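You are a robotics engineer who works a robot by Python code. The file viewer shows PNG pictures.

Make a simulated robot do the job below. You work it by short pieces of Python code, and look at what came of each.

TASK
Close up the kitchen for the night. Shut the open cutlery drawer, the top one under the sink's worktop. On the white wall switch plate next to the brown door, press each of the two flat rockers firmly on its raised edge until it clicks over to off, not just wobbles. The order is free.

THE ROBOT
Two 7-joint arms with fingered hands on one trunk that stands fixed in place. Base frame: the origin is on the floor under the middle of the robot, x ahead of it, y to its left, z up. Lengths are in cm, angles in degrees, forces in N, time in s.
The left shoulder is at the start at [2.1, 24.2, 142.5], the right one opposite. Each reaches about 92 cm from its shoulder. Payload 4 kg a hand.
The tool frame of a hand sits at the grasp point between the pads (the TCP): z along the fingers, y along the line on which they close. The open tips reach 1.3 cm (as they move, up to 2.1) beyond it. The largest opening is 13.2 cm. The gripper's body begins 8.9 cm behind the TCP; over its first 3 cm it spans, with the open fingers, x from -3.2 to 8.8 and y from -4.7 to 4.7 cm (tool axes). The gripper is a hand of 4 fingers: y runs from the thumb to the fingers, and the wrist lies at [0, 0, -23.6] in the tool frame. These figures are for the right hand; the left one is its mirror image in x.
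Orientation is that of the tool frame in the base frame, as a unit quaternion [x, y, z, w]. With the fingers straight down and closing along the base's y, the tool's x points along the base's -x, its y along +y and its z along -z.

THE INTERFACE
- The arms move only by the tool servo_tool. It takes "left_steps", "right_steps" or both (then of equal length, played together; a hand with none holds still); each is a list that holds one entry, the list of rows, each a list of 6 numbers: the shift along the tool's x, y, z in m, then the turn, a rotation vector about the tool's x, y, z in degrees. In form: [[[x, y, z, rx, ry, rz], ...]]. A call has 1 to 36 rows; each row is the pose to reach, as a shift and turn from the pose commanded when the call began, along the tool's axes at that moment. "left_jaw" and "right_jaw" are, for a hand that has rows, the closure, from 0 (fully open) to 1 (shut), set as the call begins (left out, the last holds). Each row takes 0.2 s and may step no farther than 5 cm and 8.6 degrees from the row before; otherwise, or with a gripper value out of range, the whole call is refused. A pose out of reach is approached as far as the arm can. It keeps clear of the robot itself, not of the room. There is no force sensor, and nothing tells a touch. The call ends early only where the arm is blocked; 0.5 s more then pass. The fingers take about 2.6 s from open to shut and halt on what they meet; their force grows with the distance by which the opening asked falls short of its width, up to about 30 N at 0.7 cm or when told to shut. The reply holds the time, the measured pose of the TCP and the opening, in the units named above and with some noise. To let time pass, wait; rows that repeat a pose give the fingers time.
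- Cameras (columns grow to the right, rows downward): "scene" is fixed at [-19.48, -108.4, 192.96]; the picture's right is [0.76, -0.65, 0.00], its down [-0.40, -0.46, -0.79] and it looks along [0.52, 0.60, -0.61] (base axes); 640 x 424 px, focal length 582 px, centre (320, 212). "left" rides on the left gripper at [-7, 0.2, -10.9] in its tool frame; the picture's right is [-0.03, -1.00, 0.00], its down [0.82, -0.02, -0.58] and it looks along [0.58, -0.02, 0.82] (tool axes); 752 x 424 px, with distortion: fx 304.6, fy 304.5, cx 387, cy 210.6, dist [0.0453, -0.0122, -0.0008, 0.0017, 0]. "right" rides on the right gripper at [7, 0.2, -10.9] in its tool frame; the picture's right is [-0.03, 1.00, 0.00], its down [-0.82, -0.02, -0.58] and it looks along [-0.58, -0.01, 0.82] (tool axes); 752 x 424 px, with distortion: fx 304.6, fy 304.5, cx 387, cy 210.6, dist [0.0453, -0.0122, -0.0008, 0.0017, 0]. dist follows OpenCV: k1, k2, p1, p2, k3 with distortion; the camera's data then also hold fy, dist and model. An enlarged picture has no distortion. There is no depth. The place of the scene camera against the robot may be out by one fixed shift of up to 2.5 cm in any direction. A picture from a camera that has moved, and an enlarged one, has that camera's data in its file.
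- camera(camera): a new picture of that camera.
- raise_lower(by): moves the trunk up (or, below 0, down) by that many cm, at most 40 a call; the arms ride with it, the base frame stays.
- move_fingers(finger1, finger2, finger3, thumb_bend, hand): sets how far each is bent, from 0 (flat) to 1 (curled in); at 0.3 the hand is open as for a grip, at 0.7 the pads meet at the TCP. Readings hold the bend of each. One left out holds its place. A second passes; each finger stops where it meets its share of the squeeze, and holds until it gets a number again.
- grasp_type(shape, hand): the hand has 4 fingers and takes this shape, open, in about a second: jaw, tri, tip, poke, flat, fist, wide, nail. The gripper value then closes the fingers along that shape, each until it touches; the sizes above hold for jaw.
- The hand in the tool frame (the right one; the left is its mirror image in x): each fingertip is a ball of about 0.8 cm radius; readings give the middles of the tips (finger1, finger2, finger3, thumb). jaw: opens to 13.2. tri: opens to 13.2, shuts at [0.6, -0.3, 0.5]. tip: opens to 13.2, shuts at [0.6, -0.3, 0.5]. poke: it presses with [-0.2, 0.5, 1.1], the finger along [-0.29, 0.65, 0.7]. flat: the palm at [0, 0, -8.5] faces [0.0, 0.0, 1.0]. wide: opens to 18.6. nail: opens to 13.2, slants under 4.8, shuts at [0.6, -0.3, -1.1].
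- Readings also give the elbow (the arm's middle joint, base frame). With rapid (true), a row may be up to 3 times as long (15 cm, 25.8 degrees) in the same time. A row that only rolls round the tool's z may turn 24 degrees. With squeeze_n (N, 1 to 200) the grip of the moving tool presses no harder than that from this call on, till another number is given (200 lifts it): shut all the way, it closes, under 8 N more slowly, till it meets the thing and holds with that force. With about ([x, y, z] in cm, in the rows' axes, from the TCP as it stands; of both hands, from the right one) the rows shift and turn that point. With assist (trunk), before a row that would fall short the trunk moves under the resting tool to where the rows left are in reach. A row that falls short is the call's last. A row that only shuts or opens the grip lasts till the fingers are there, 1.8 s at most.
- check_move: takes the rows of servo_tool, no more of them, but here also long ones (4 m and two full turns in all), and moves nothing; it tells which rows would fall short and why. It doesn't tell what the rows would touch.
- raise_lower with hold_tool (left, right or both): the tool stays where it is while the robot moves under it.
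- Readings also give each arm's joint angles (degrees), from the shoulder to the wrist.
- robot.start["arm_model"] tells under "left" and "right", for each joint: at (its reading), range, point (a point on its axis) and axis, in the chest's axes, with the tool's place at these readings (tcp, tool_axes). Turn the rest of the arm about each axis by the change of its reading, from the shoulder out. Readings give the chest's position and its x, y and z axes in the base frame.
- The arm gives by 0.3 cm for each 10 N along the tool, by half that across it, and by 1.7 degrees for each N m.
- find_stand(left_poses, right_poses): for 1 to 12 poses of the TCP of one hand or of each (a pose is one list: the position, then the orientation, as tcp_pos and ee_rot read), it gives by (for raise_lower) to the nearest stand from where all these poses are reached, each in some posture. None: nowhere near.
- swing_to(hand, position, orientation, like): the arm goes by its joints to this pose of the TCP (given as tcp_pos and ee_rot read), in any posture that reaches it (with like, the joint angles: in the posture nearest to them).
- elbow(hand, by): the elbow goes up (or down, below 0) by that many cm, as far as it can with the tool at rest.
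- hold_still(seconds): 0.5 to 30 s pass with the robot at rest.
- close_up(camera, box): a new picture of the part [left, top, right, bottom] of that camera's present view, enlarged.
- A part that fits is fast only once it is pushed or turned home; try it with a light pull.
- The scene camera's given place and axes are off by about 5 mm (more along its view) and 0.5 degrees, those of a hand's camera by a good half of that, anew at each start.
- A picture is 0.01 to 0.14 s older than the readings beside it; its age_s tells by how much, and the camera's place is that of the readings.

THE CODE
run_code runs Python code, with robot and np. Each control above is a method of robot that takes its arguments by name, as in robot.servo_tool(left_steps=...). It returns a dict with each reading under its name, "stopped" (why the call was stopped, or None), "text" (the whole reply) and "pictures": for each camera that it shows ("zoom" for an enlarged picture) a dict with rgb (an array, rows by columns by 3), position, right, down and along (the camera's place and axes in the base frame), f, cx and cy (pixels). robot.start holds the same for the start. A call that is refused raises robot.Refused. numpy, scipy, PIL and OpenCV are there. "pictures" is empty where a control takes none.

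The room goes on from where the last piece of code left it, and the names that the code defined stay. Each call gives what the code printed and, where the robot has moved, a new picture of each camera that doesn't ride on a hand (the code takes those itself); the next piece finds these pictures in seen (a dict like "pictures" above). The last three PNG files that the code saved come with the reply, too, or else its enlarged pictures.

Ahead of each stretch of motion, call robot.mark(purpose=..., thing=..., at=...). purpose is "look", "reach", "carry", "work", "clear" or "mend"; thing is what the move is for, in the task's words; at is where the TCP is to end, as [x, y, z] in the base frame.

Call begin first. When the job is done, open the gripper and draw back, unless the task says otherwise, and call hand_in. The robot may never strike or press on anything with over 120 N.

Request:
begin()

```text
The code runs in /workdir/runs/start0.
clock: 0.0
left_tcp_pos: [39.3, -6.99, 136.59]
left_ee_rot: [-0.001, 1.0, 0.0, 0.0]
left_opening: 13.17
left_shape: jaw
left_bend: [0.3, 0.3, 0.3, 0.3]
left_fingertips: [[-1.83, 7.4, 0.43], [1.82, 7.38, 0.5], [1.75, -7.36, 0.49], [-1.77, -7.34, 0.54]]
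left_joint angles: [109.6, 6.3, -82.8, 92.0, -70.2, 98.2, -1.5]
left_elbow: [35.58, 25.18, 154.41]
right_tcp_pos: [23.88, -31.91, 143.08]
right_ee_rot: [0.0, 1.0, -0.001, 0.0]
right_opening: 13.16
right_shape: jaw
right_bend: [0.3, 0.3, 0.3, 0.3]
right_fingertips: [[1.77, 7.41, 0.51], [-1.82, 7.44, 0.49], [-1.74, -7.34, 0.51], [1.79, -7.33, 0.45]]
right_joint angles: [20.6, 132.2, 12.0, 131.6, -37.3, 86.9, 126.7]
right_elbow: [-3.69, -50.01, 166.1]
trunk travel left (down, up): [-65.0, 10.5]
chest position: [0.12, -0.05, 142.28]
chest axes: [[1.0, 0.0, -0.0034], [0.0, 1.0, 0.0001], [0.0034, -0.0001, 1.0]]
at 0 s; pictures: scene
```

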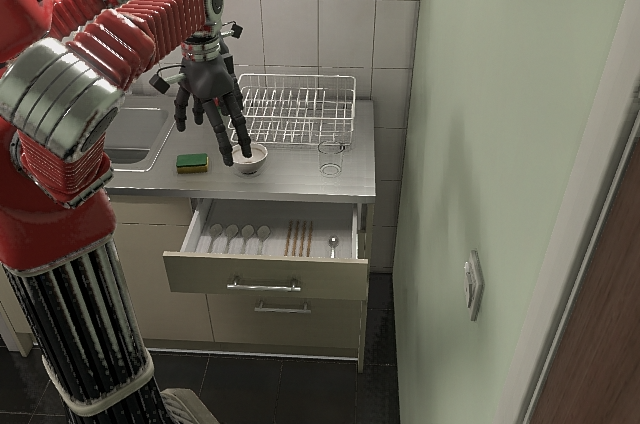

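```python
import json
from PIL import Image
print({k:(v if k not in('pictures',) else list(v.keys())) for k,v in robot.start.items()})
def save(p,name,sc=1):
    im=Image.fromarray(p['rgb'].astype(np.uint8))
    if sc!=1: im=im.resize((im.width*sc,im.height*sc),Image.LANCZOS)
    im.save(name)
def info(p): print({k:v for k,v in p.items() if k!='rgb'}, p['rgb'].shape)
s0=robot.start['pictures']['scene']; info(s0)
L0=robot.camera(camera='left')['pictures']['left']; info(L0)
R0=robot.camera(camera='right')['pictures']['right']; info(R0)
save(L0,'l.png',2); save(R0,'r.png',2); save(s0,'s.png',2)
```

```text
{'stopped': None, 'text': 'clock: 0.0\nleft_tcp_pos: [39.3, -6.99, 136.59]\nleft_ee_rot: [-0.001, 1.0, 0.0, 0.0]\nleft_opening: 13.17\nleft_shape: jaw\nleft_bend: [0.3, 0.3, 0.3, 0.3]\nleft_fingertips: [[-1.83, 7.4, 0.43], [1.82, 7.38, 0.5], [1.75, -7.36, 0.49], [-1.77, -7.34, 0.54]]\nleft_joint angles: [109.6, 6.3, -82.8, 92.0, -70.2, 98.2, -1.5]\nleft_elbow: [35.58, 25.18, 154.41]\nright_tcp_pos: [23.88, -31.91, 143.08]\nright_ee_rot: [0.0, 1.0, -0.001, 0.0]\nright_opening: 13.16\nright_shape: jaw\nright_bend: [0.3, 0.3, 0.3, 0.3]\nright_fingertips: [[1.77, 7.41, 0.51], [-1.82, 7.44, 0.49], [-1.74, -7.34, 0.51], [1.79, -7.33, 0.45]]\nright_joint angles: [20.6, 132.2, 12.0, 131.6, -37.3, 86.9, 126.7]\nright_elbow: [-3.69, -50.01, 166.1]\ntrunk travel left (down, up): [-65.0, 10.5]\nchest position: [0.12, -0.05, 142.28]\nchest axes: [[1.0, 0.0, -0.0034], [0.0, 1.0, 0.0001], [0.0034, -0.0001, 1.0]]', 'clock': 0.0, 'left_tcp_pos': [39.3, -6.99, 136.59], 'left_ee_rot': [-0.001, 1.0, 0.0, 0.0], 'left_opening': 13.17, 'left_shape': 'jaw', 'left_bend': [0.3, 0.3, 0.3, 0.3], 'left_fingertips': [[-1.83, 7.4, 0.43], [1.82, 7.38, 0.5], [1.75, -7.36, 0.49], [-1.77, -7.34, 0.54]], 'left_joint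 angles': [109.6, 6.3, -82.8, 92.0, -70.2, 98.2, -1.5], 'left_elbow': [35.58, 25.18, 154.41], 'right_tcp_pos': [23.88, -31.91, 143.08], 'right_ee_rot': [0.0, 1.0, -0.001, 0.0], 'right_opening': 13.16, 'right_shape': 'jaw', 'right_bend': [0.3, 0.3, 0.3, 0.3], 'right_fingertips': [[1.77, 7.41, 0.51], [-1.82, 7.44, 0.49], [-1.74, -7.34, 0.51], [1.79, -7.33, 0.45]], 'right_joint angles': [20.6, 132.2, 12.0, 131.6, -37.3, 86.9, 126.7], 'right_elbow': [-3.69, -50.01, 166.1], 'trunk travel left (down, up)': [-65.0, 10.5], 'chest position': [0.12, -0.05, 142.28], 'chest axes': [[1.0, 0.0, -0.0034], [0.0, 1.0, 0.0001], [0.0034, -0.0001, 1.0]], 'pictures': ['scene', 'right', 'left'], 'arm_model': {'left': {'at': [109.56, 6.32, -82.78, 92.02, -70.2, 98.19, -1.53], 'range': [[-66.0, 170.0], [-23.0, 147.0], [-147.0, 147.0], [2.0, 144.0], [-164.0, 164.0], [-115.0, 115.0], [-172.0, 172.0]], 'point': [[1.92, 17.05, 0.15], [1.92, 24.25, 0.15], [11.86, 25.41, 3.68], [35.22, 25.1, 12.41], [38.4, 15.0, 14.95], [39.01, -6.96, 18.13], [39.03, -6.97, 12.63]], 'axis': [[0.0, -1.0, 0.0001], [-0.3353, 0.0, 0.9421], [-0.9364, -0.1101, -0.3333], [0.3457, -0.125, -0.93], [-0.0276, 0.9893, -0.1432], [0.9996, 0.0283, 0.0035], [-0.0035, 0.0008, 1.0]], 'slides': [False, False, False, False, False, False, False], 'tcp': [39.09, -6.98, -5.5], 'tool_axes': [[-1.0, -0.0016, -0.0035], [-0.0016, 1.0, -0.0008], [0.0035, -0.0008, -1.0]]}, 'right': {'at': [20.61, 132.24, 12.04, 131.62, -37.34, 86.86, 126.69], 'range': [[-66.0, 170.0], [-23.0, 147.0], [-147.0, 147.0], [2.0, 144.0], [-164.0, 164.0], [-115.0, 115.0], [-172.0, 172.0]], 'point': [[1.92, -17.03, 0.15], [1.92, -24.23, 0.15], [-0.59, -32.08, 6.82], [-3.8, -49.98, 23.9], [5.78, -45.17, 25.81], [23.55, -31.93, 24.66], [23.57, -31.93, 19.16]], 'axis': [[0.0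, -1.0, 0.0001], [-0.9358, 0.0, -0.3526], [-0.237, -0.7403, 0.6291], [-0.4504, 0.6575, 0.604], [0.8009, 0.5966, -0.0521], [-0.5975, 0.8019, -0.0021], [0.0035, 0.0, -1.0]], 'slides': [False, False, False, False, False, False, False], 'tcp': [23.64, -31.93, 1.02], 'tool_axes': [[-1.0, 0.0, -0.0035], [0.0, 1.0, 0.0], [0.0035, 0.0, -1.0]]}}}
{'position': array([ -19.48, -108.4 ,  192.96]), 'right': array([ 0.7582, -0.652 ,  0.    ]), 'down': array([-0.3996, -0.4648, -0.7901]), 'along': array([ 0.5151,  0.5991, -0.613 ]), 'f': 582.5, 'cx': 320.0, 'cy': 212.0, 'age_s': 0.022} (424, 640, 3)
{'position': array([ 46.29,  -6.76, 147.3 ]), 'right': array([ 0.0277, -0.9996,  0.0017]), 'down': array([-0.8167, -0.0216,  0.5766]), 'along': array([-0.5764, -0.0175, -0.817 ]), 'f': 304.6, 'cx': 387.0, 'cy': 210.6, 'fy': 304.5, 'dist': array([ 0.0453, -0.0122, -0.0008,  0.0017,  0.    ]), 'model': 'radial', 'age_s': 0.028} (424, 752, 3)
{'position': array([ 16.82, -31.72, 153.9 ]), 'right': array([ 2.560e-02,  9.997e-01, -3.000e-04]), 'down': array([ 0.8169, -0.0208,  0.5763]), 'along': array([ 0.5761, -0.015 , -0.8172]), 'f': 304.6, 'cx': 387.0, 'cy': 210.6, 'fy': 304.5, 'dist': array([ 0.0453, -0.0122, -0.0008,  0.0017,  0.    ]), 'model': 'radial', 'age_s': 0.042} (424, 752, 3)
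at 0 s; pictures: l.png, r.png, s.png
```

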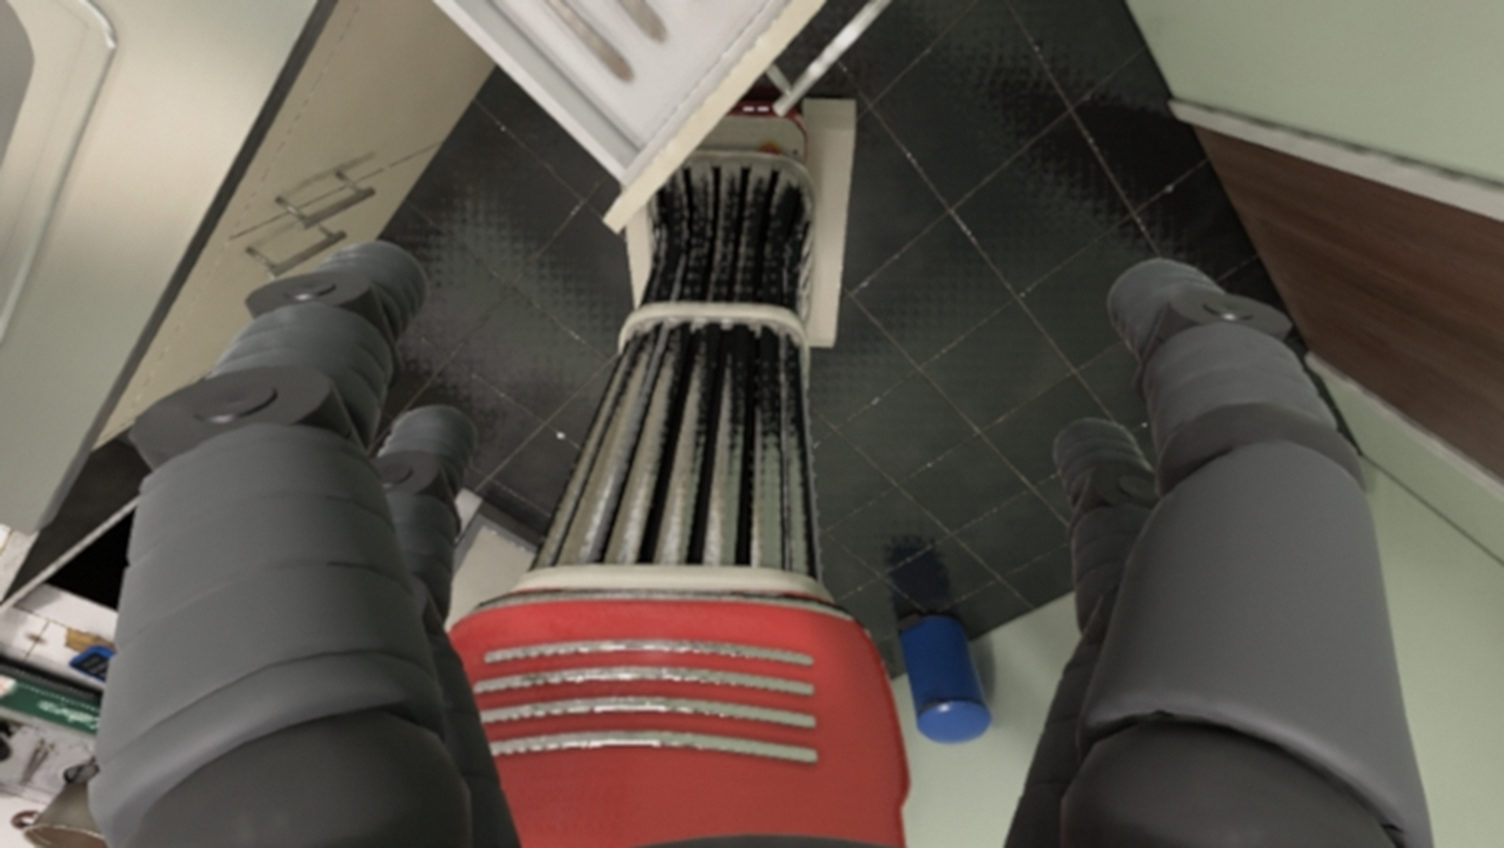

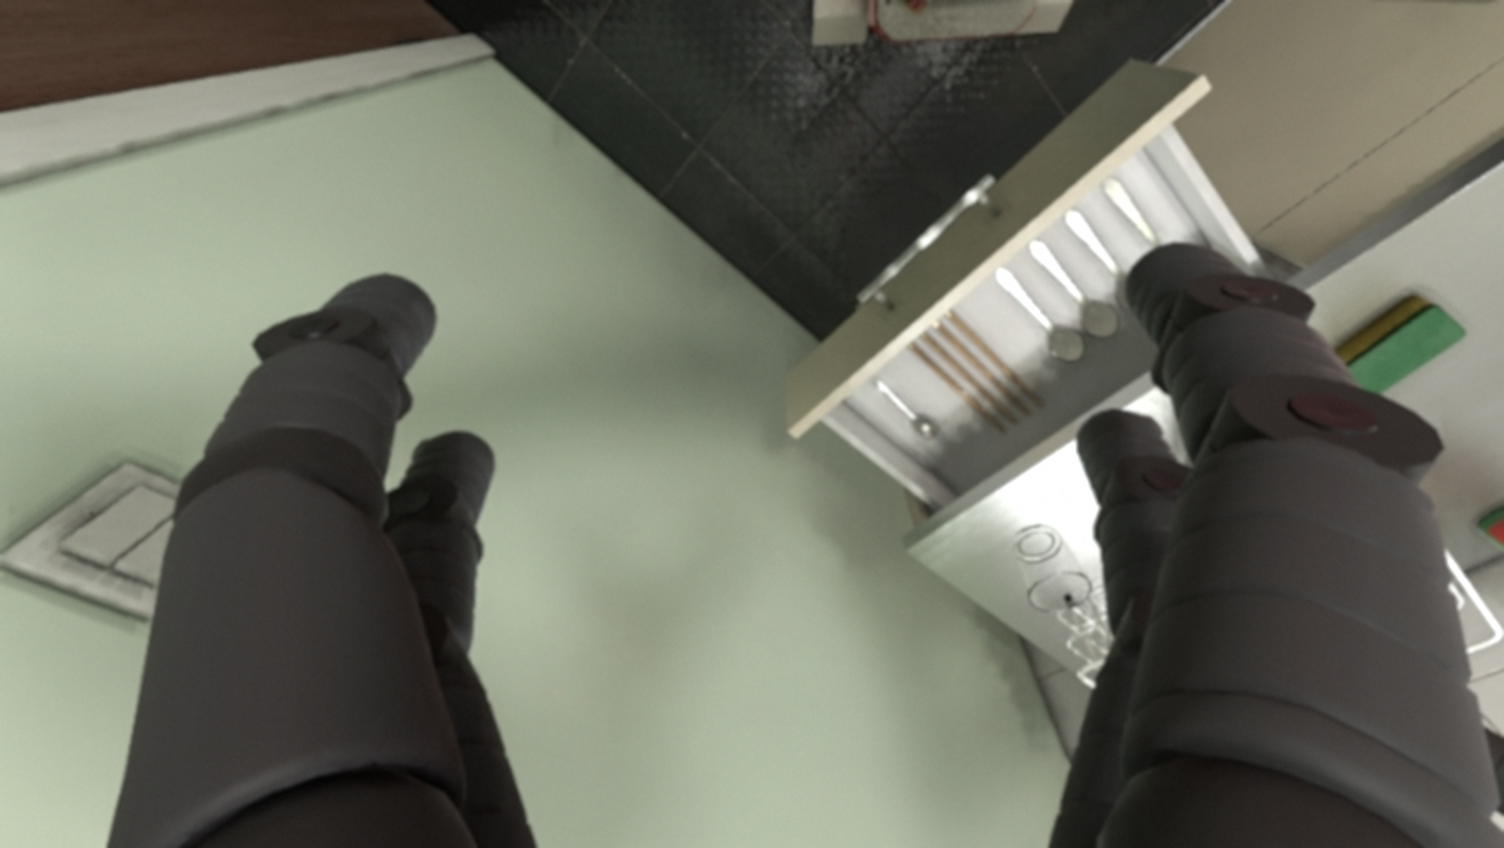

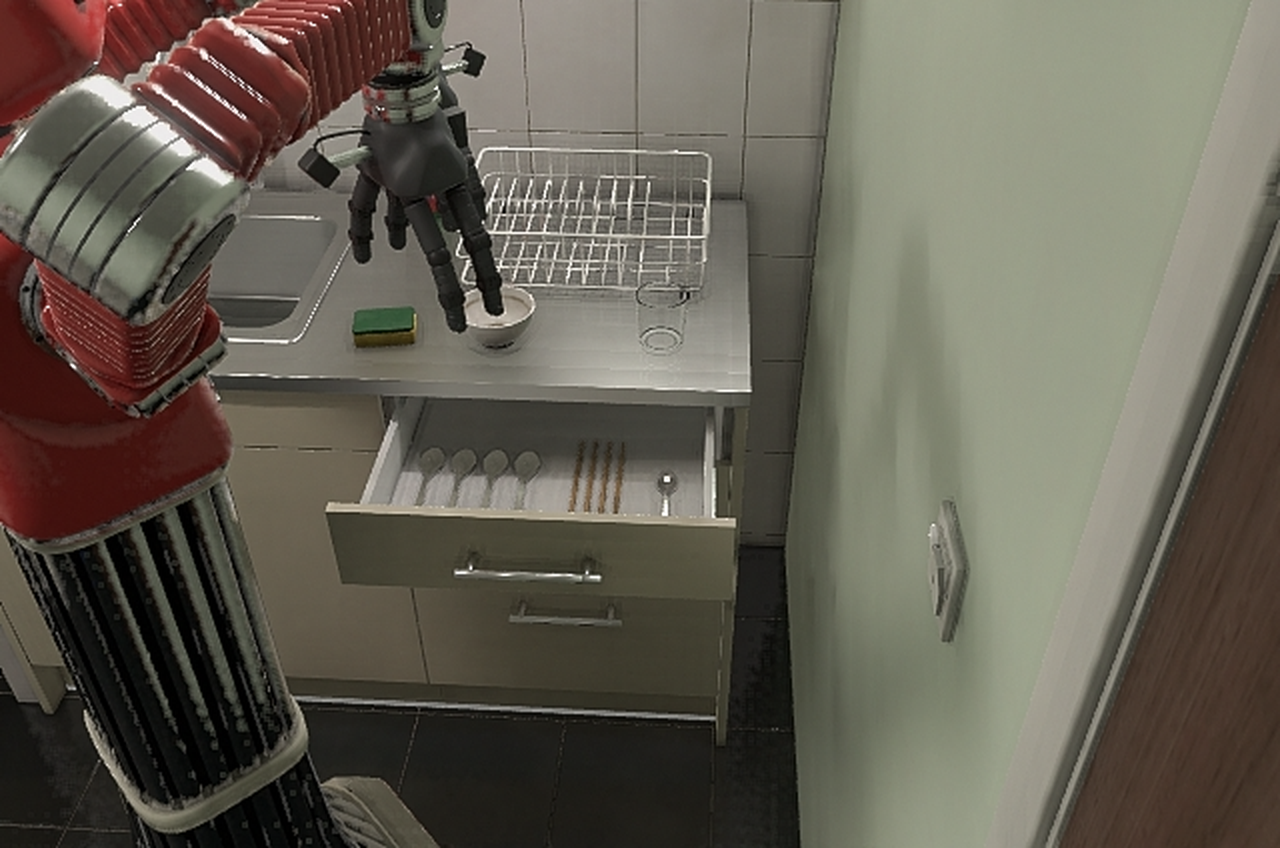

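```python
Z1=robot.close_up(camera='scene',box=[440,240,510,330])['pictures']['zoom']; info(Z1)
Z2=robot.close_up(camera='scene',box=[150,180,390,339])['pictures']['zoom']; info(Z2)
Z3=robot.close_up(camera='right',box=[0,210,130,330])['pictures']['zoom']; info(Z3)
save(Z1,'a.png',2); save(Z2,'b.png',2); save(Z3,'c.png',2)
```

```text
{'position': array([ -19.48, -108.4 ,  192.96]), 'right': array([ 0.7582, -0.652 ,  0.    ]), 'down': array([-0.3996, -0.4648, -0.7901]), 'along': array([ 0.5151,  0.5991, -0.613 ]), 'f': 2744.1, 'cx': -410.2, 'cy': -131.9, 'age_s': 0.022} (424, 640, 3)
{'position': array([ -19.48, -108.4 ,  192.96]), 'right': array([ 0.7582, -0.652 ,  0.    ]), 'down': array([-0.3996, -0.4648, -0.7901]), 'along': array([ 0.5151,  0.5991, -0.613 ]), 'f': 1553.2, 'cx': 453.3, 'cy': 85.3, 'age_s': 0.022} (424, 640, 3)
{'position': array([ 16.82, -31.72, 153.9 ]), 'right': array([ 2.560e-02,  9.997e-01, -3.000e-04]), 'down': array([ 0.8169, -0.0208,  0.5763]), 'along': array([ 0.5761, -0.015 , -0.8172]), 'f': 1094.8, 'cx': 1353.2, 'cy': 1.3, 'age_s': 0.042} (421, 752, 3)
at 0 s; pictures: a.png, b.png, c.png
```

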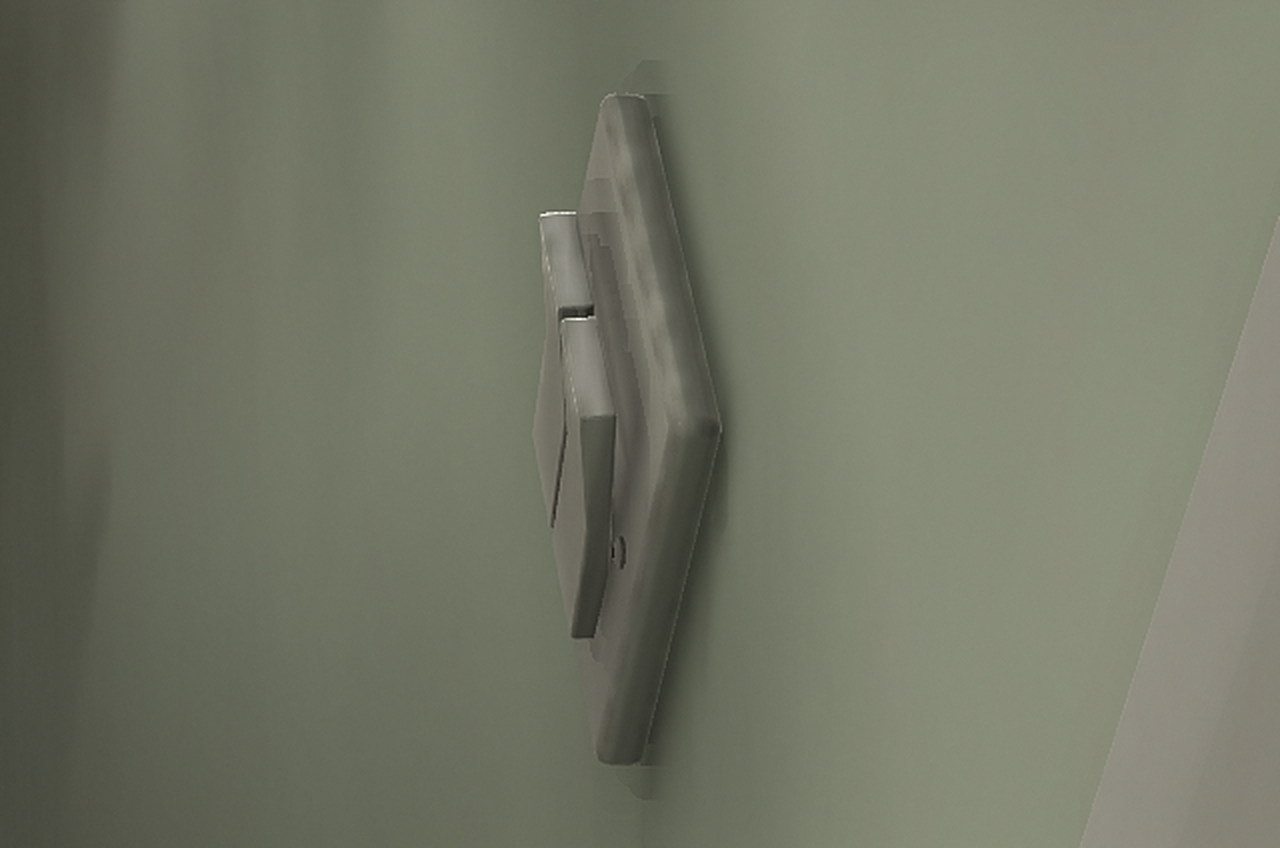

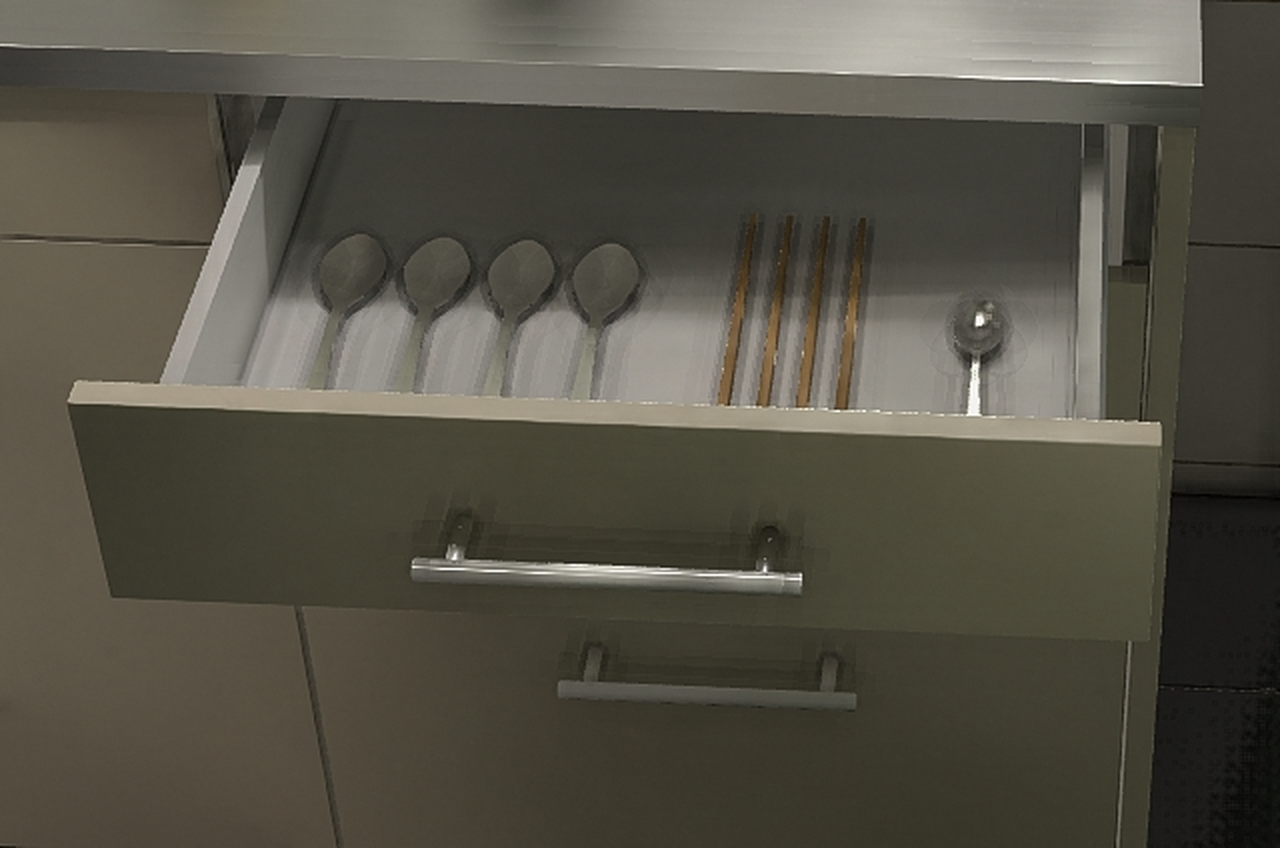

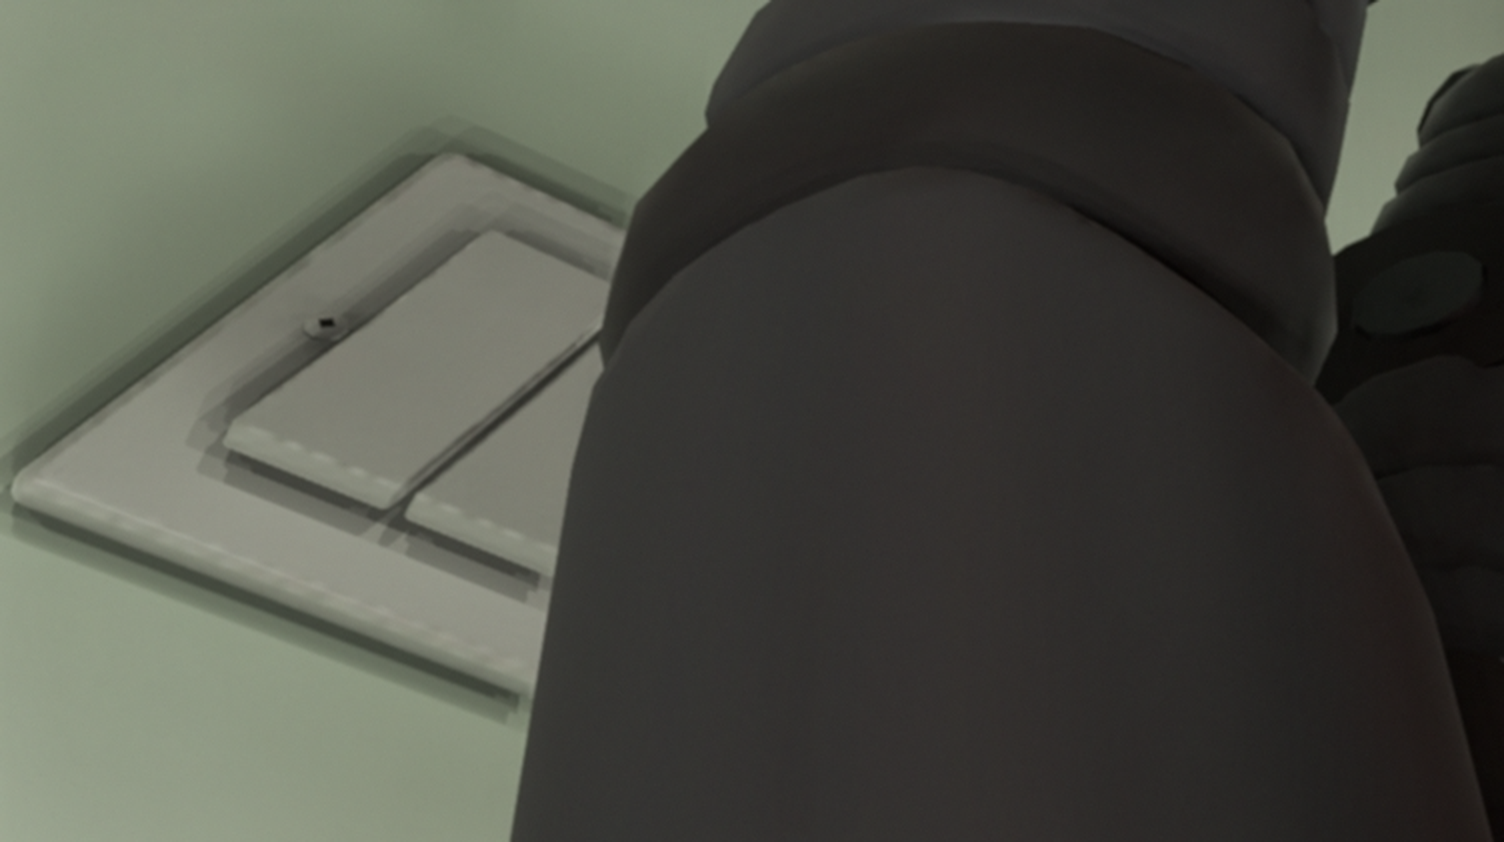

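```python
import cv2
from scipy.spatial.transform import Rotation as Rot
np.set_printoptions(precision=2,suppress=True)
def ray(p,u,v,sc=1):
    u=(u+0.5)/sc-0.5 if False else u/sc; v=v/sc
    if 'dist' in p and p.get('dist') is not None:
        K=np.array([[p['f'],0,p['cx']],[0,p.get('fy',p['f']),p['cy']],[0,0,1]])
        x,y=cv2.undistortPointsIter(np.array([[[u,v]]],float),K,np.array(p['dist'],float),None,None,(3,50,1e-9))[0,0] if hasattr(cv2,'undistortPointsIter') else cv2.undistortPoints(np.array([[[u,v]]],float),K,np.array(p['dist'],float))[0,0]
    else:
        x=(u-p['cx'])/p['f']; y=(v-p['cy'])/p['f']
    d=p['right']*x+p['down']*y+p['along']; return np.array(p['position'],float),d/np.linalg.norm(d)
def proj(p,X,sc=1):
    d=np.array(X)-p['position']; c=np.array([d@p['right'],d@p['down'],d@p['along']])
    if p.get('dist') is not None:
        K=np.array([[p['f'],0,p['cx']],[0,p.get('fy',p['f']),p['cy']],[0,0,1]])
        return cv2.projectPoints(c[None],np.zeros(3),np.zeros(3),K,np.array(p['dist'],float))[0].ravel()*sc
    return np.array([p['cx']+p['f']*c[0]/c[2],p['cy']+p['f']*c[1]/c[2]])*sc
def tri(*rs):
    A=np.zeros((3,3));b=np.zeros(3)
    for o,d in rs:
        M=np.eye(3)-np.outer(d,d);A+=M;b+=M@o
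    X=np.linalg.solve(A,b)
    return X,[round(float(np.linalg.norm(np.cross(X-o,d))),2) for o,d in rs]
def onz(r,z): o,d=r; return o+d*(z-o[2])/d[2]
def onpl(r,P,n): o,d=r; return o+d*((P-o)@n)/(d@n)
print('plate top near',tri(ray(Z1,680,428,2),ray(Z3,18,482,2)))
print('plate bot near',tri(ray(Z1,600,758,2),ray(Z3,450,157,2)))
print('rocker1 top near',tri(ray(Z1,582,418,2),ray(Z3,232,425,2)))
print('rocker1 top far',tri(ray(Z1,562,320,2),ray(Z3,398,490,2)))
print('rocker1 bot near',tri(ray(Z1,572,636,2),ray(Z3,492,232,2)))
print('screw',tri(ray(Z1,617,552,2),ray(Z3,326,324,2)))
print('dr front top left',tri(ray(Z2,68,403,2),ray(R0,1202,77,2),ray(L0,620,230,2)))
print('dr front top left',tri(ray(R0,1202,77,2),ray(L0,620,230,2)))
print('dr front top right',tri(ray(Z2,1161,445,2),ray(R0,789,430,2)))
print('dr front bot left',tri(ray(Z2,112,596,2),ray(R0,1132,60,2)))
print('dr front bot right',tri(ray(Z2,1148,640,2),ray(R0,787,375,2)))
print('handle l',tri(ray(Z2,412,570,2),ray(R0,992,179,2),ray(L0,779,110,2)))
print('handle l',tri(ray(R0,992,179,2),ray(L0,779,110,2)))
print('handle r',tri(ray(Z2,802,583,2),ray(R0,861,298,2)))
print('worktop corner',tri(ray(Z2,1202,85,2),ray(R0,908,549,2)))
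for uv in [(495,56),(660,198),(820,338)]: print('floor wall R',onz(ray(R0,*uv,2),0))
for uv in [(785,548),(793,700),(800,840)]: print('floor wall S',onz(ray(s0,*uv,2),0))
for uv in [(1172,100),(1130,5)]: print('floor wall L',onz(ray(L0,*uv,2),0))
```

```text
plate top near (array([ 41.77, -75.64, 129.08]), [0.73, 0.73])
plate bot near (array([ 41.79, -75.63, 120.9 ]), [0.67, 0.67])
rocker1 top near (array([ 42.05, -73.7 , 127.63]), [0.71, 0.71])
rocker1 top far (array([ 43.7 , -71.97, 127.61]), [0.7, 0.7])
rocker1 bot near (array([ 42.55, -74.15, 122.24]), [0.67, 0.67])
screw (array([ 42.33, -74.73, 124.95]), [0.67, 0.67])
dr front top left (array([25.53,  8.57, 86.17]), [0.71, 0.13, 0.79])
dr front top left (array([25.79,  8.38, 86.05]), [0.44, 0.44])
dr front top right (array([ 64.04, -30.94,  88.34]), [0.39, 0.39])
dr front bot left (array([25.07,  8.42, 72.85]), [0.21, 0.21])
dr front bot right (array([ 64.  , -30.95,  74.43]), [0.29, 0.29])
handle l (array([35.57, -7.14, 79.78]), [0.94, 0.06, 0.88])
handle l (array([35.98, -7.33, 79.36]), [0.4, 0.4])
handle r (array([ 48.72, -21.46,  81.4 ]), [0.32, 0.32])
worktop corner (array([ 83.37, -14.05,  91.8 ]), [0.35, 0.35])
floor wall R [ 28.13 -91.97   0.  ]
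floor wall R [ 57.92 -60.72   0.  ]
floor wall R [ 96.98 -20.87   0.  ]
floor wall S [137.45  21.28   0.  ]
floor wall S [105.92 -11.13  -0.  ]
floor wall S [ 83.25 -34.33   0.  ]
floor wall L [ 27.72 -91.67   0.  ]
floor wall L [ 43.89 -76.7    0.  ]
at 0 s; pictures: none, as the robot has not moved
```

```python
from PIL import ImageDraw
def pose(r,h): return np.array(r[h+'_tcp_pos'],float),Rot.from_quat(r[h+'_ee_rot']).as_matrix()
def tips(r,h):
    p,R=pose(r,h); return [p+R@np.array(t) for t in r[h+'_fingertips']]
def draw(p,pts,name,sc=2,rad=None):
    im=Image.fromarray(p['rgb'].astype(np.uint8)); im=im.resize((im.width*sc,im.height*sc),Image.LANCZOS); d=ImageDraw.Draw(im)
    for X in pts:
        u,v=proj(p,X,sc); r=3 if rad is None else rad*p['f']*sc/((np.array(X)-p['position'])@p['along'])
        d.ellipse([u-r,v-r,u+r,v+r],outline=(0,255,255))
    im.save(name)
Z4=robot.close_up(camera='scene',box=[140,70,290,170])['pictures']['zoom']
draw(Z4,tips(robot.start,'right')+tips(robot.start,'left'),'a.png',2,0.8)
Z5=robot.close_up(camera='right',box=[370,10,680,290])['pictures']['zoom']; save(Z5,'b.png',2)
Z6=robot.close_up(camera='left',box=[90,0,470,210])['pictures']['zoom']; save(Z6,'c.png',2)
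```

```text
at 0 s; pictures: a.png, b.png, c.png
```

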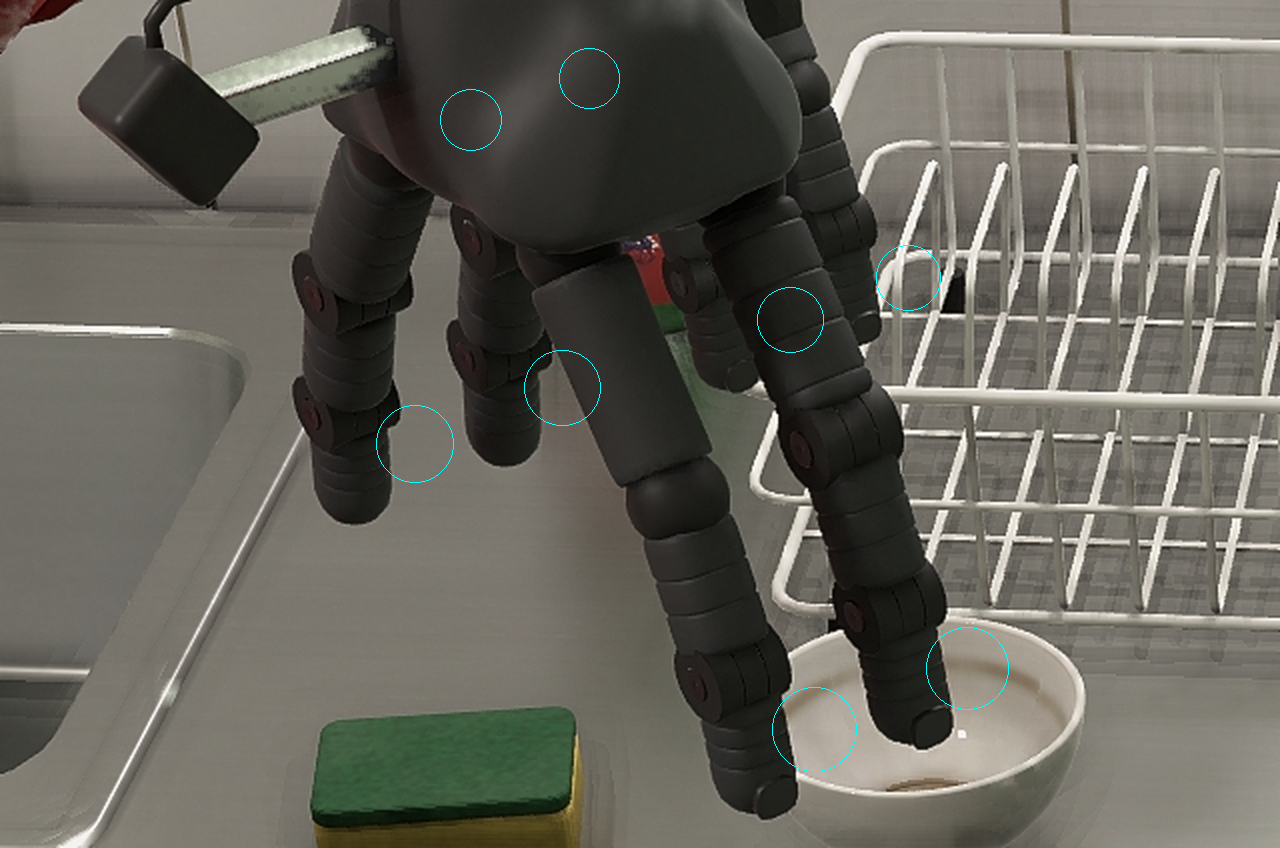

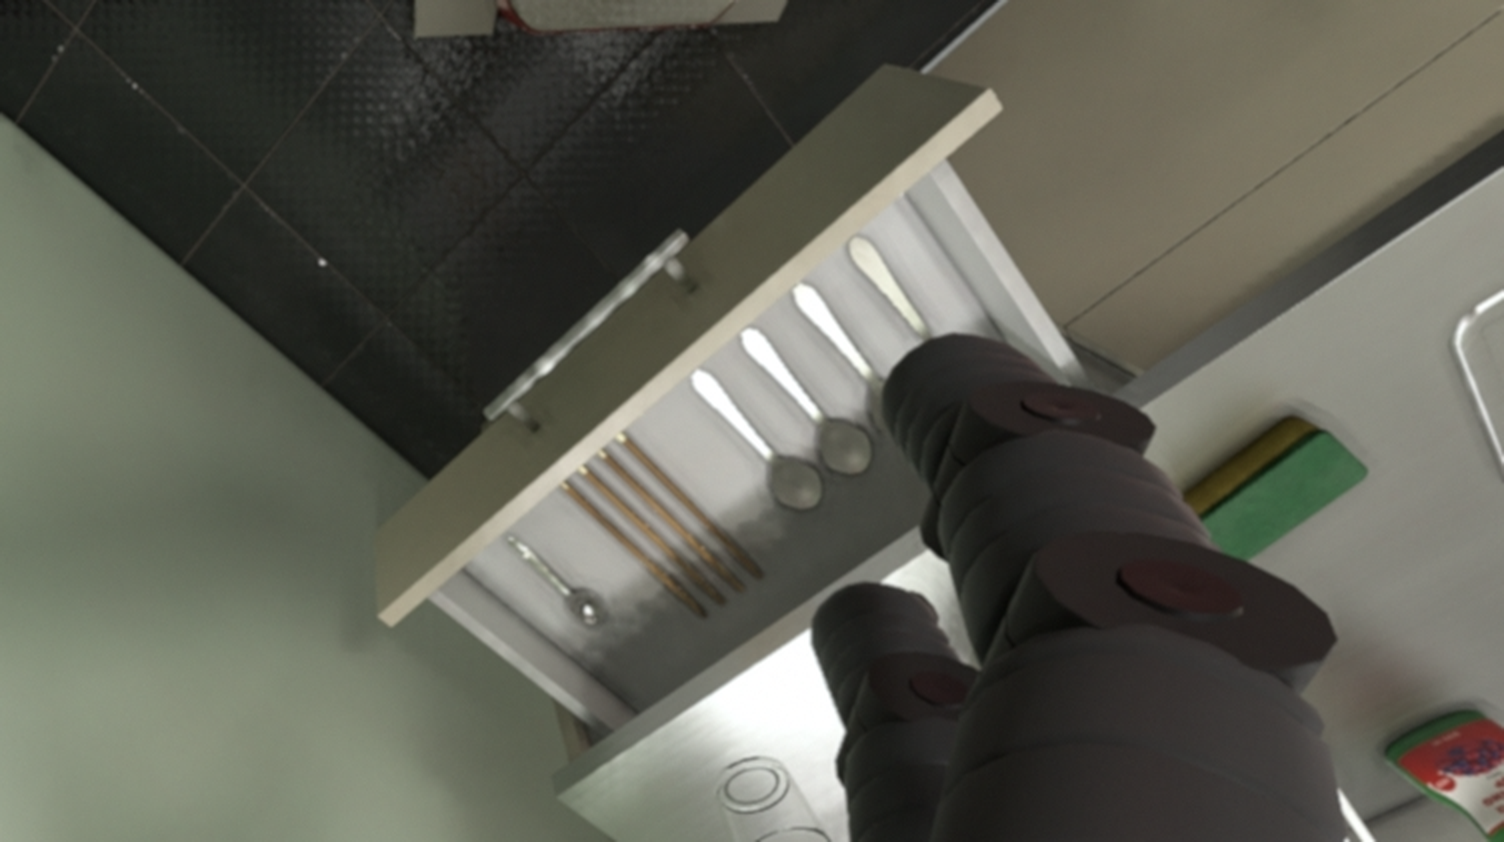

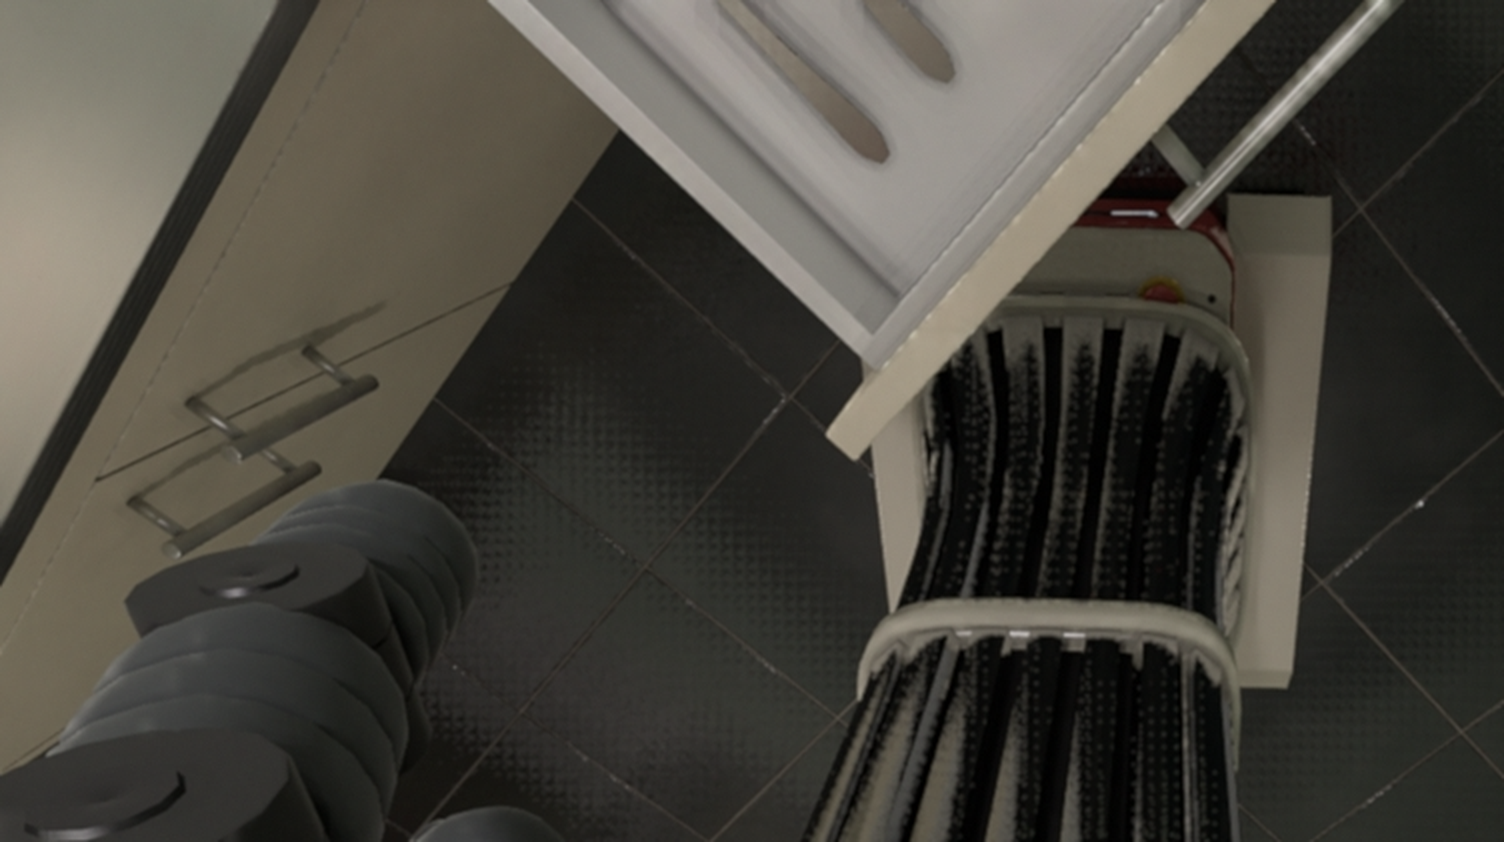

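```python
from scipy.optimize import least_squares
def adj(p,c):
    q=dict(p); B=np.array([p['right'],p['down'],p['along']]).T
    Bn=B@Rot.from_rotvec(np.radians(c[3:6])).as_matrix()
    q['position']=np.array(p['position'])+B@c[:3]; q['right'],q['down'],q['along']=Bn.T
    return q
tr=tips(robot.start,'right')
names=['th','Dw','tl','tr','zt','zb','Df','Dh','hl','hr','zh','Dwt','twt','zwt','Tp','pn','pf','pzt','pzb','Tr','rn','rm','rf','rzt','Trb','rzb','Tw','Dc','zc','tc']
x0=dict(th=45.9,Dw=0,tl=12.5,tr=67.5,zt=87,zb=73,Df=23.5,Dh=19.5,hl=30.5,hr=50,zh=80,Dwt=48,twt=69.6,zwt=91,Tp=82.5,pn=-25,pf=-17,pzt=129,pzb=121,Tr=81.5,rn=-23.6,rm=-21.2,rf=-18.6,rzt=127.6,Trb=82,rzb=122,Tw=84,Dc=50,zc=73,tc=12)
def W(g,D,T,z):
    th=np.radians(g['th']); return np.array([D*np.cos(th)+T*np.sin(th),D*np.sin(th)-T*np.cos(th),z])
def obs(g):
    return [
     (W(g,g['Df'],g['tl'],g['zt']),[('s',Z2,68,403),('r',Z5,990,88),('l',Z6,857,460)]),
     (W(g,g['Df'],g['tr'],g['zt']),[('s',Z2,1161,445),('r',Z5,379,616)]),
     (W(g,g['Df'],g['tl'],g['zb']),[('s',Z2,112,596),('r',Z5,886,64)]),
     (W(g,g['Df'],g['tr'],g['zb']),[('s',Z2,1148,640),('r',Z5,376,533)]),
     (W(g,g['Dh'],g['hl'],g['zh']),[('s',Z2,412,570),('r',Z5,684,235),('l',Z6,1177,219)]),
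     (W(g,g['Dh'],g['hr'],g['zh']),[('s',Z2,802,583),('r',Z5,488,415)]),
     (W(g,g['Dwt'],g['twt'],g['zwt']),[('s',Z2,1202,85),('r',Z5,557,797)]),
     (W(g,g['pn'],g['Tp'],g['pzt']),[('s',Z1,680,428),('r',Z3,18,482)]),
     (W(g,g['pn'],g['Tp'],g['pzb']),[('s',Z1,600,758),('r',Z3,450,157)]),
     (W(g,g['pf'],g['Tp'],g['pzt']),[('s',Z1,604,98)]),
     (W(g,g['rn'],g['Tr'],g['rzt']),[('s',Z1,582,418),('r',Z3,232,425)]),
     (W(g,g['rm'],g['Tr'],g['rzt']),[('s',Z1,562,320),('r',Z3,398,490)]),
     (W(g,g['rf'],g['Tr'],g['rzt']),[('s',Z1,540,214)]),
     (W(g,g['rn'],g['Trb'],g['rzb']),[('s',Z1,572,636),('r',Z3,492,232)]),
     (tr[0],[('s',Z4,353,484)]),(tr[1],[('s',Z4,504,428)]),(tr[2],[('s',Z4,908,708)]),(tr[3],[('s',Z4,752,770)]),
    ]
def res(x):
    g=dict(zip(names,x)); c={'s':x[-18:-12],'r':x[-12:-6],'l':x[-6:]}; r=[]
    for X,os in obs(g):
        for k,p,u,v in os:
            r+=list((proj(adj(p,c[k]),X,2)-[u,v])/3)
    for k,p,uvs in [('r',R0,[(495,56),(660,198),(820,338)]),('s',s0,[(785,548),(793,700),(800,840)])]:
        for uv in uvs:
            X=onz(ray(adj(p,c[k]),*uv,2),0); th=np.radians(g['th']); r.append((X[0]*np.sin(th)-X[1]*np.cos(th)-g['Tw'])/0.7)
    # seam of the false front left of the drawer (cabinet face)
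    for k,p,uvs in [('s',Z2,[(0,237),(208,243)]),('r',Z5,[(1068,328),(1500,13)])]:
        for uv in uvs:
            X=onz(ray(adj(p,c[k]),*uv,2),g['zc']); th=np.radians(g['th']); r.append((X[0]*np.cos(th)+X[1]*np.sin(th)-g['Dc'])/0.3)
    r+=list(c['s']/[1.5,1.5,1.5,.4,.4,.4])+list(c['r']/[.2,.2,.3,.25,.25,.25])+list(c['l']/[.2,.2,.3,.25,.25,.25])
    r+=list((x[:len(names)]-[x0[n] for n in names])/50)
    return np.array(r)
sol=least_squares(res,np.r_[[x0[n] for n in names],np.zeros(18)])
G=dict(zip(names,sol.x)); print({k:round(v,2) for k,v in G.items()}); print(sol.x[-18:].reshape(3,6)); print(sol.fun[:80])
cS=sol.x[-18:-12]; cR=sol.x[-12:-6]
```

```text
{'th': np.float64(45.64), 'Dw': np.float64(0.0), 'tl': np.float64(13.08), 'tr': np.float64(68.57), 'zt': np.float64(87.66), 'zb': np.float64(73.67), 'Df': np.float64(23.51), 'Dh': np.float64(19.53), 'hl': np.float64(30.9), 'hr': np.float64(50.75), 'zh': np.float64(80.81), 'Dwt': np.float64(49.04), 'twt': np.float64(70.81), 'zwt': np.float64(91.33), 'Tp': np.float64(83.72), 'pn': np.float64(-24.64), 'pf': np.float64(-16.47), 'pzt': np.float64(128.81), 'pzb': np.float64(120.53), 'Tr': np.float64(82.58), 'rn': np.float64(-23.04), 'rm': np.float64(-20.64), 'rf': np.float64(-17.97), 'rzt': np.float64(127.33), 'Trb': np.float64(83.24), 'rzb': np.float64(121.89), 'Tw': np.float64(84.6), 'Dc': np.float64(54.25), 'zc': np.float64(72.82), 'tc': np.float64(12.0)}
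[[ 0.98 -1.06 -0.5  -0.23  0.14  0.27]
 [-0.01 -0.09  0.56 -0.15 -0.09  0.3 ]
 [ 0.04  0.14  0.17 -0.28  0.07  0.  ]]
[-0.35 -0.05 -0.11  0.36  0.21  0.12  0.08  0.1   0.3  -0.05 -0.34  0.13
 -0.18  0.3   0.15 -0.07  0.31  0.06  0.47 -0.39  0.12 -0.06 -0.06  0.38
  0.03  0.61  0.45  0.35  0.08 -0.16 -0.03 -0.3  -0.63 -0.91  0.55 -0.31
 -0.06  0.78 -0.73 -0.04  0.87 -0.19 -0.17 -0.28  0.72 -0.15 -0.01 -0.32
 -0.24  0.11  0.34 -0.07 -0.19  0.66 -0.58  0.06  1.07 -0.1  -0.07 -0.5
 -1.06  0.34  0.1   0.55 -0.36 -0.76 -0.17  0.58  0.45  0.26 -0.25  0.24
  0.29 -0.29  0.65 -0.71 -0.34 -0.57  0.36  0.69]
at 0 s; pictures: none, as the robot has not moved
```

```python
th=np.radians(G['th']); eD=np.array([np.cos(th),np.sin(th),0]); eT=np.array([np.sin(th),-np.cos(th),0]); eZ=np.array([0,0,1.])
def Wd(D,T,z): return D*eD+T*eT+z*eZ
def rm(X): return np.array([X@eD,X@eT,X[2]])
cL=sol.x[-6:]
Z2a=adj(Z2,cS); Z5a=adj(Z5,cR); Z6a=adj(Z6,cL); s0a=adj(s0,cS)
print('lower handle l',rm(onpl(ray(Z2a,558,689,2),Wd(0,G['hl'],0),eT)))
print('lower handle r',rm(onpl(ray(Z2a,856,702,2),Wd(0,G['hr'],0),eT)))
a=ray(Z2a,558,689,2);b=ray(Z2a,856,702,2)
for z in (58,60,62,64): print(z,rm(onz(a,z)),rm(onz(b,z)))
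X,e=tri(ray(Z2a,232,197+0,2),ray(Z5a,1068,328,2));print(rm(X),e)
X,e=tri(ray(Z2a,1202,85,2),ray(Z5a,557,797,2));print('wt',rm(X),e)
for uv in [(0,237),(208,243)]: print('seam',rm(onz(ray(Z2a,*uv,2),73.5)))
for uv in [(1068,328),(1500,13)]: print('seam r',rm(onz(ray(Z5a,*uv,2),73.5)))
for uv in [(100,475),(355,10)]: print('seam l',rm(onz(ray(Z6a,*uv,2),73.5)))
for uv in [(0,590),(275,30)]: print('wt l',rm(onz(ray(Z6a,*uv,2),91.3)))
for uv in [(1150,402),(1500,170)]: print('wt r',rm(onz(ray(Z5a,*uv,2),91.3)))
for uv in [(0,45),(1202,85)]: print('wt s',rm(onz(ray(Z2a,*uv,2),91.3)))
print('wt under',rm(onpl(ray(Z2a,1200,124,2),Wd(49,0,0),eD)))
print('lower drawer top right',rm(onz(ray(Z2a,1147,267,2),73.3)))
print('side panel foot',rm(onz(ray(s0a,722,746,2),0)))
def toolR(z,xhint):
    z=np.array(z,float);z/=np.linalg.norm(z); x=np.array(xhint,float);x=x-z*(x@z);x/=np.linalg.norm(x); return np.array([x,np.cross(z,x),z]).T
def P7(p,R): return [float(v) for v in p]+[float(v) for v in Rot.from_matrix(R).as_quat()]
for a in (30,45,55):
  for T in (33,40.8):
    z=eD*np.cos(np.radians(a))-eZ*np.sin(np.radians(a)); R=toolR(z,-eZ)
    r=robot.find_stand(right_poses=[P7(Wd(17,T,81),R),P7(Wd(49,T,81),R)]); print(a,T,r['text'])
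```

```text
lower handle l [49.36 30.9  39.36]
lower handle r [50.14 50.75 38.48]
58 [32.48 34.74 58.  ] [32.46 52.26 58.  ]
60 [30.67 35.16 60.  ] [30.65 52.42 60.  ]
62 [28.86 35.57 62.  ] [28.84 52.57 62.  ]
64 [27.05 35.98 64.  ] [27.03 52.73 64.  ]
[46.16 15.38 83.07] [0.28, 0.28]
wt [49.04 70.81 91.36] [0.06, 0.06]
seam [53.36 -1.75 73.5 ]
seam [53.51 11.15 73.5 ]
seam r [53.79 12.49 73.5 ]
seam r [ 53.62 -19.04  73.5 ]
seam l [ 53.97 -26.47  73.5 ]
seam l [53.84  7.36 73.5 ]
wt l [ 48.82 -20.47  91.3 ]
wt l [49.27 11.89 91.3 ]
wt r [49.11 15.74 91.3 ]
wt r [49.16 -5.06 91.3 ]
wt s [49.03  2.81 91.3 ]
wt s [49.02 70.78 91.3 ]
wt under [49.   70.82 88.59]
lower drawer top right [54.69 68.55 73.3 ]
side panel foot [53.57 70.25  0.  ]
30 33 by: -20.0
30 40.8 by: -30.0
45 33 by: -20.0
45 40.8 by: -30.0
55 33 by: -20.0
55 40.8 by: -30.0
at 0 s; pictures: scene
```

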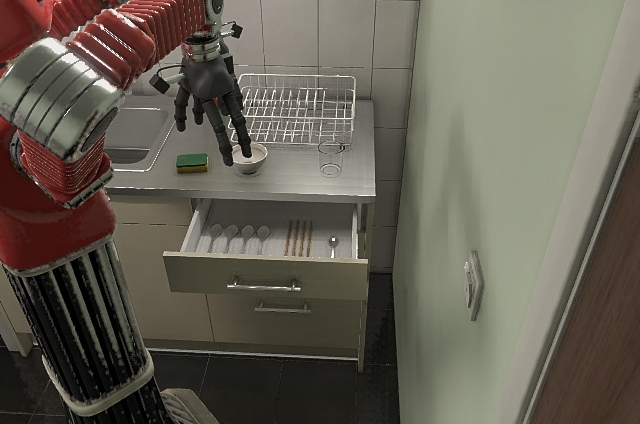

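```python
def pushR(a,yaw,xh=-eZ):
    h=eD*np.cos(np.radians(yaw))+eT*np.sin(np.radians(yaw))
    return toolR(h*np.cos(np.radians(a))-eZ*np.sin(np.radians(a)),xh)
for a,yaw,T in [(30,0,22),(30,0,41),(30,20,41),(30,25,60),(40,25,60),(20,15,41)]:
    R=pushR(a,yaw); out=[]
    for D in (17,35,49,53):
        r=robot.find_stand(right_poses=[P7(Wd(D,T,80),R)]); out.append(r.get('by'))
    print('R',a,yaw,T,out)
for a,yaw,T in [(35,30,22),(45,40,22),(45,50,22),(45,60,22)]:
  for xh in (eZ,-eZ):
    R=pushR(a,yaw,xh); out=[]
    for D in (19,35,53):
        r=robot.find_stand(left_poses=[P7(Wd(D,T,80),R)]); out.append(r.get('by'))
    print('L',a,yaw,T,xh,out)
print(r['text'])
```

```text
R 30 0 22 [0.0, -10.0, -20.0, -30.0]
R 30 0 41 [-10.0, -20.0, -30.0, -30.0]
R 30 20 41 [0.0, -10.0, -30.0, -30.0]
R 30 25 60 [-10.0, -20.0, -40.0, -50.0]
R 40 25 60 [-10.0, -20.0, -40.0, -50.0]
R 20 15 41 [-10.0, -20.0, -30.0, -30.0]
L 35 30 22 [0. 0. 1.] [-10.0, -10.0, -10.0]
L 35 30 22 [-0. -0. -1.] [None, -10.0, -10.0]
L 45 40 22 [0. 0. 1.] [0.0, 0.0, -10.0]
L 45 40 22 [-0. -0. -1.] [0.0, 0.0, -10.0]
L 45 50 22 [0. 0. 1.] [0.0, 0.0, -10.0]
L 45 50 22 [-0. -0. -1.] [0.0, 0.0, -10.0]
L 45 60 22 [0. 0. 1.] [0.0, 0.0, -10.0]
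L 45 60 22 [-0. -0. -1.] [0.0, 0.0, -10.0]
by: -10.0
at 0 s; pictures: scene
```

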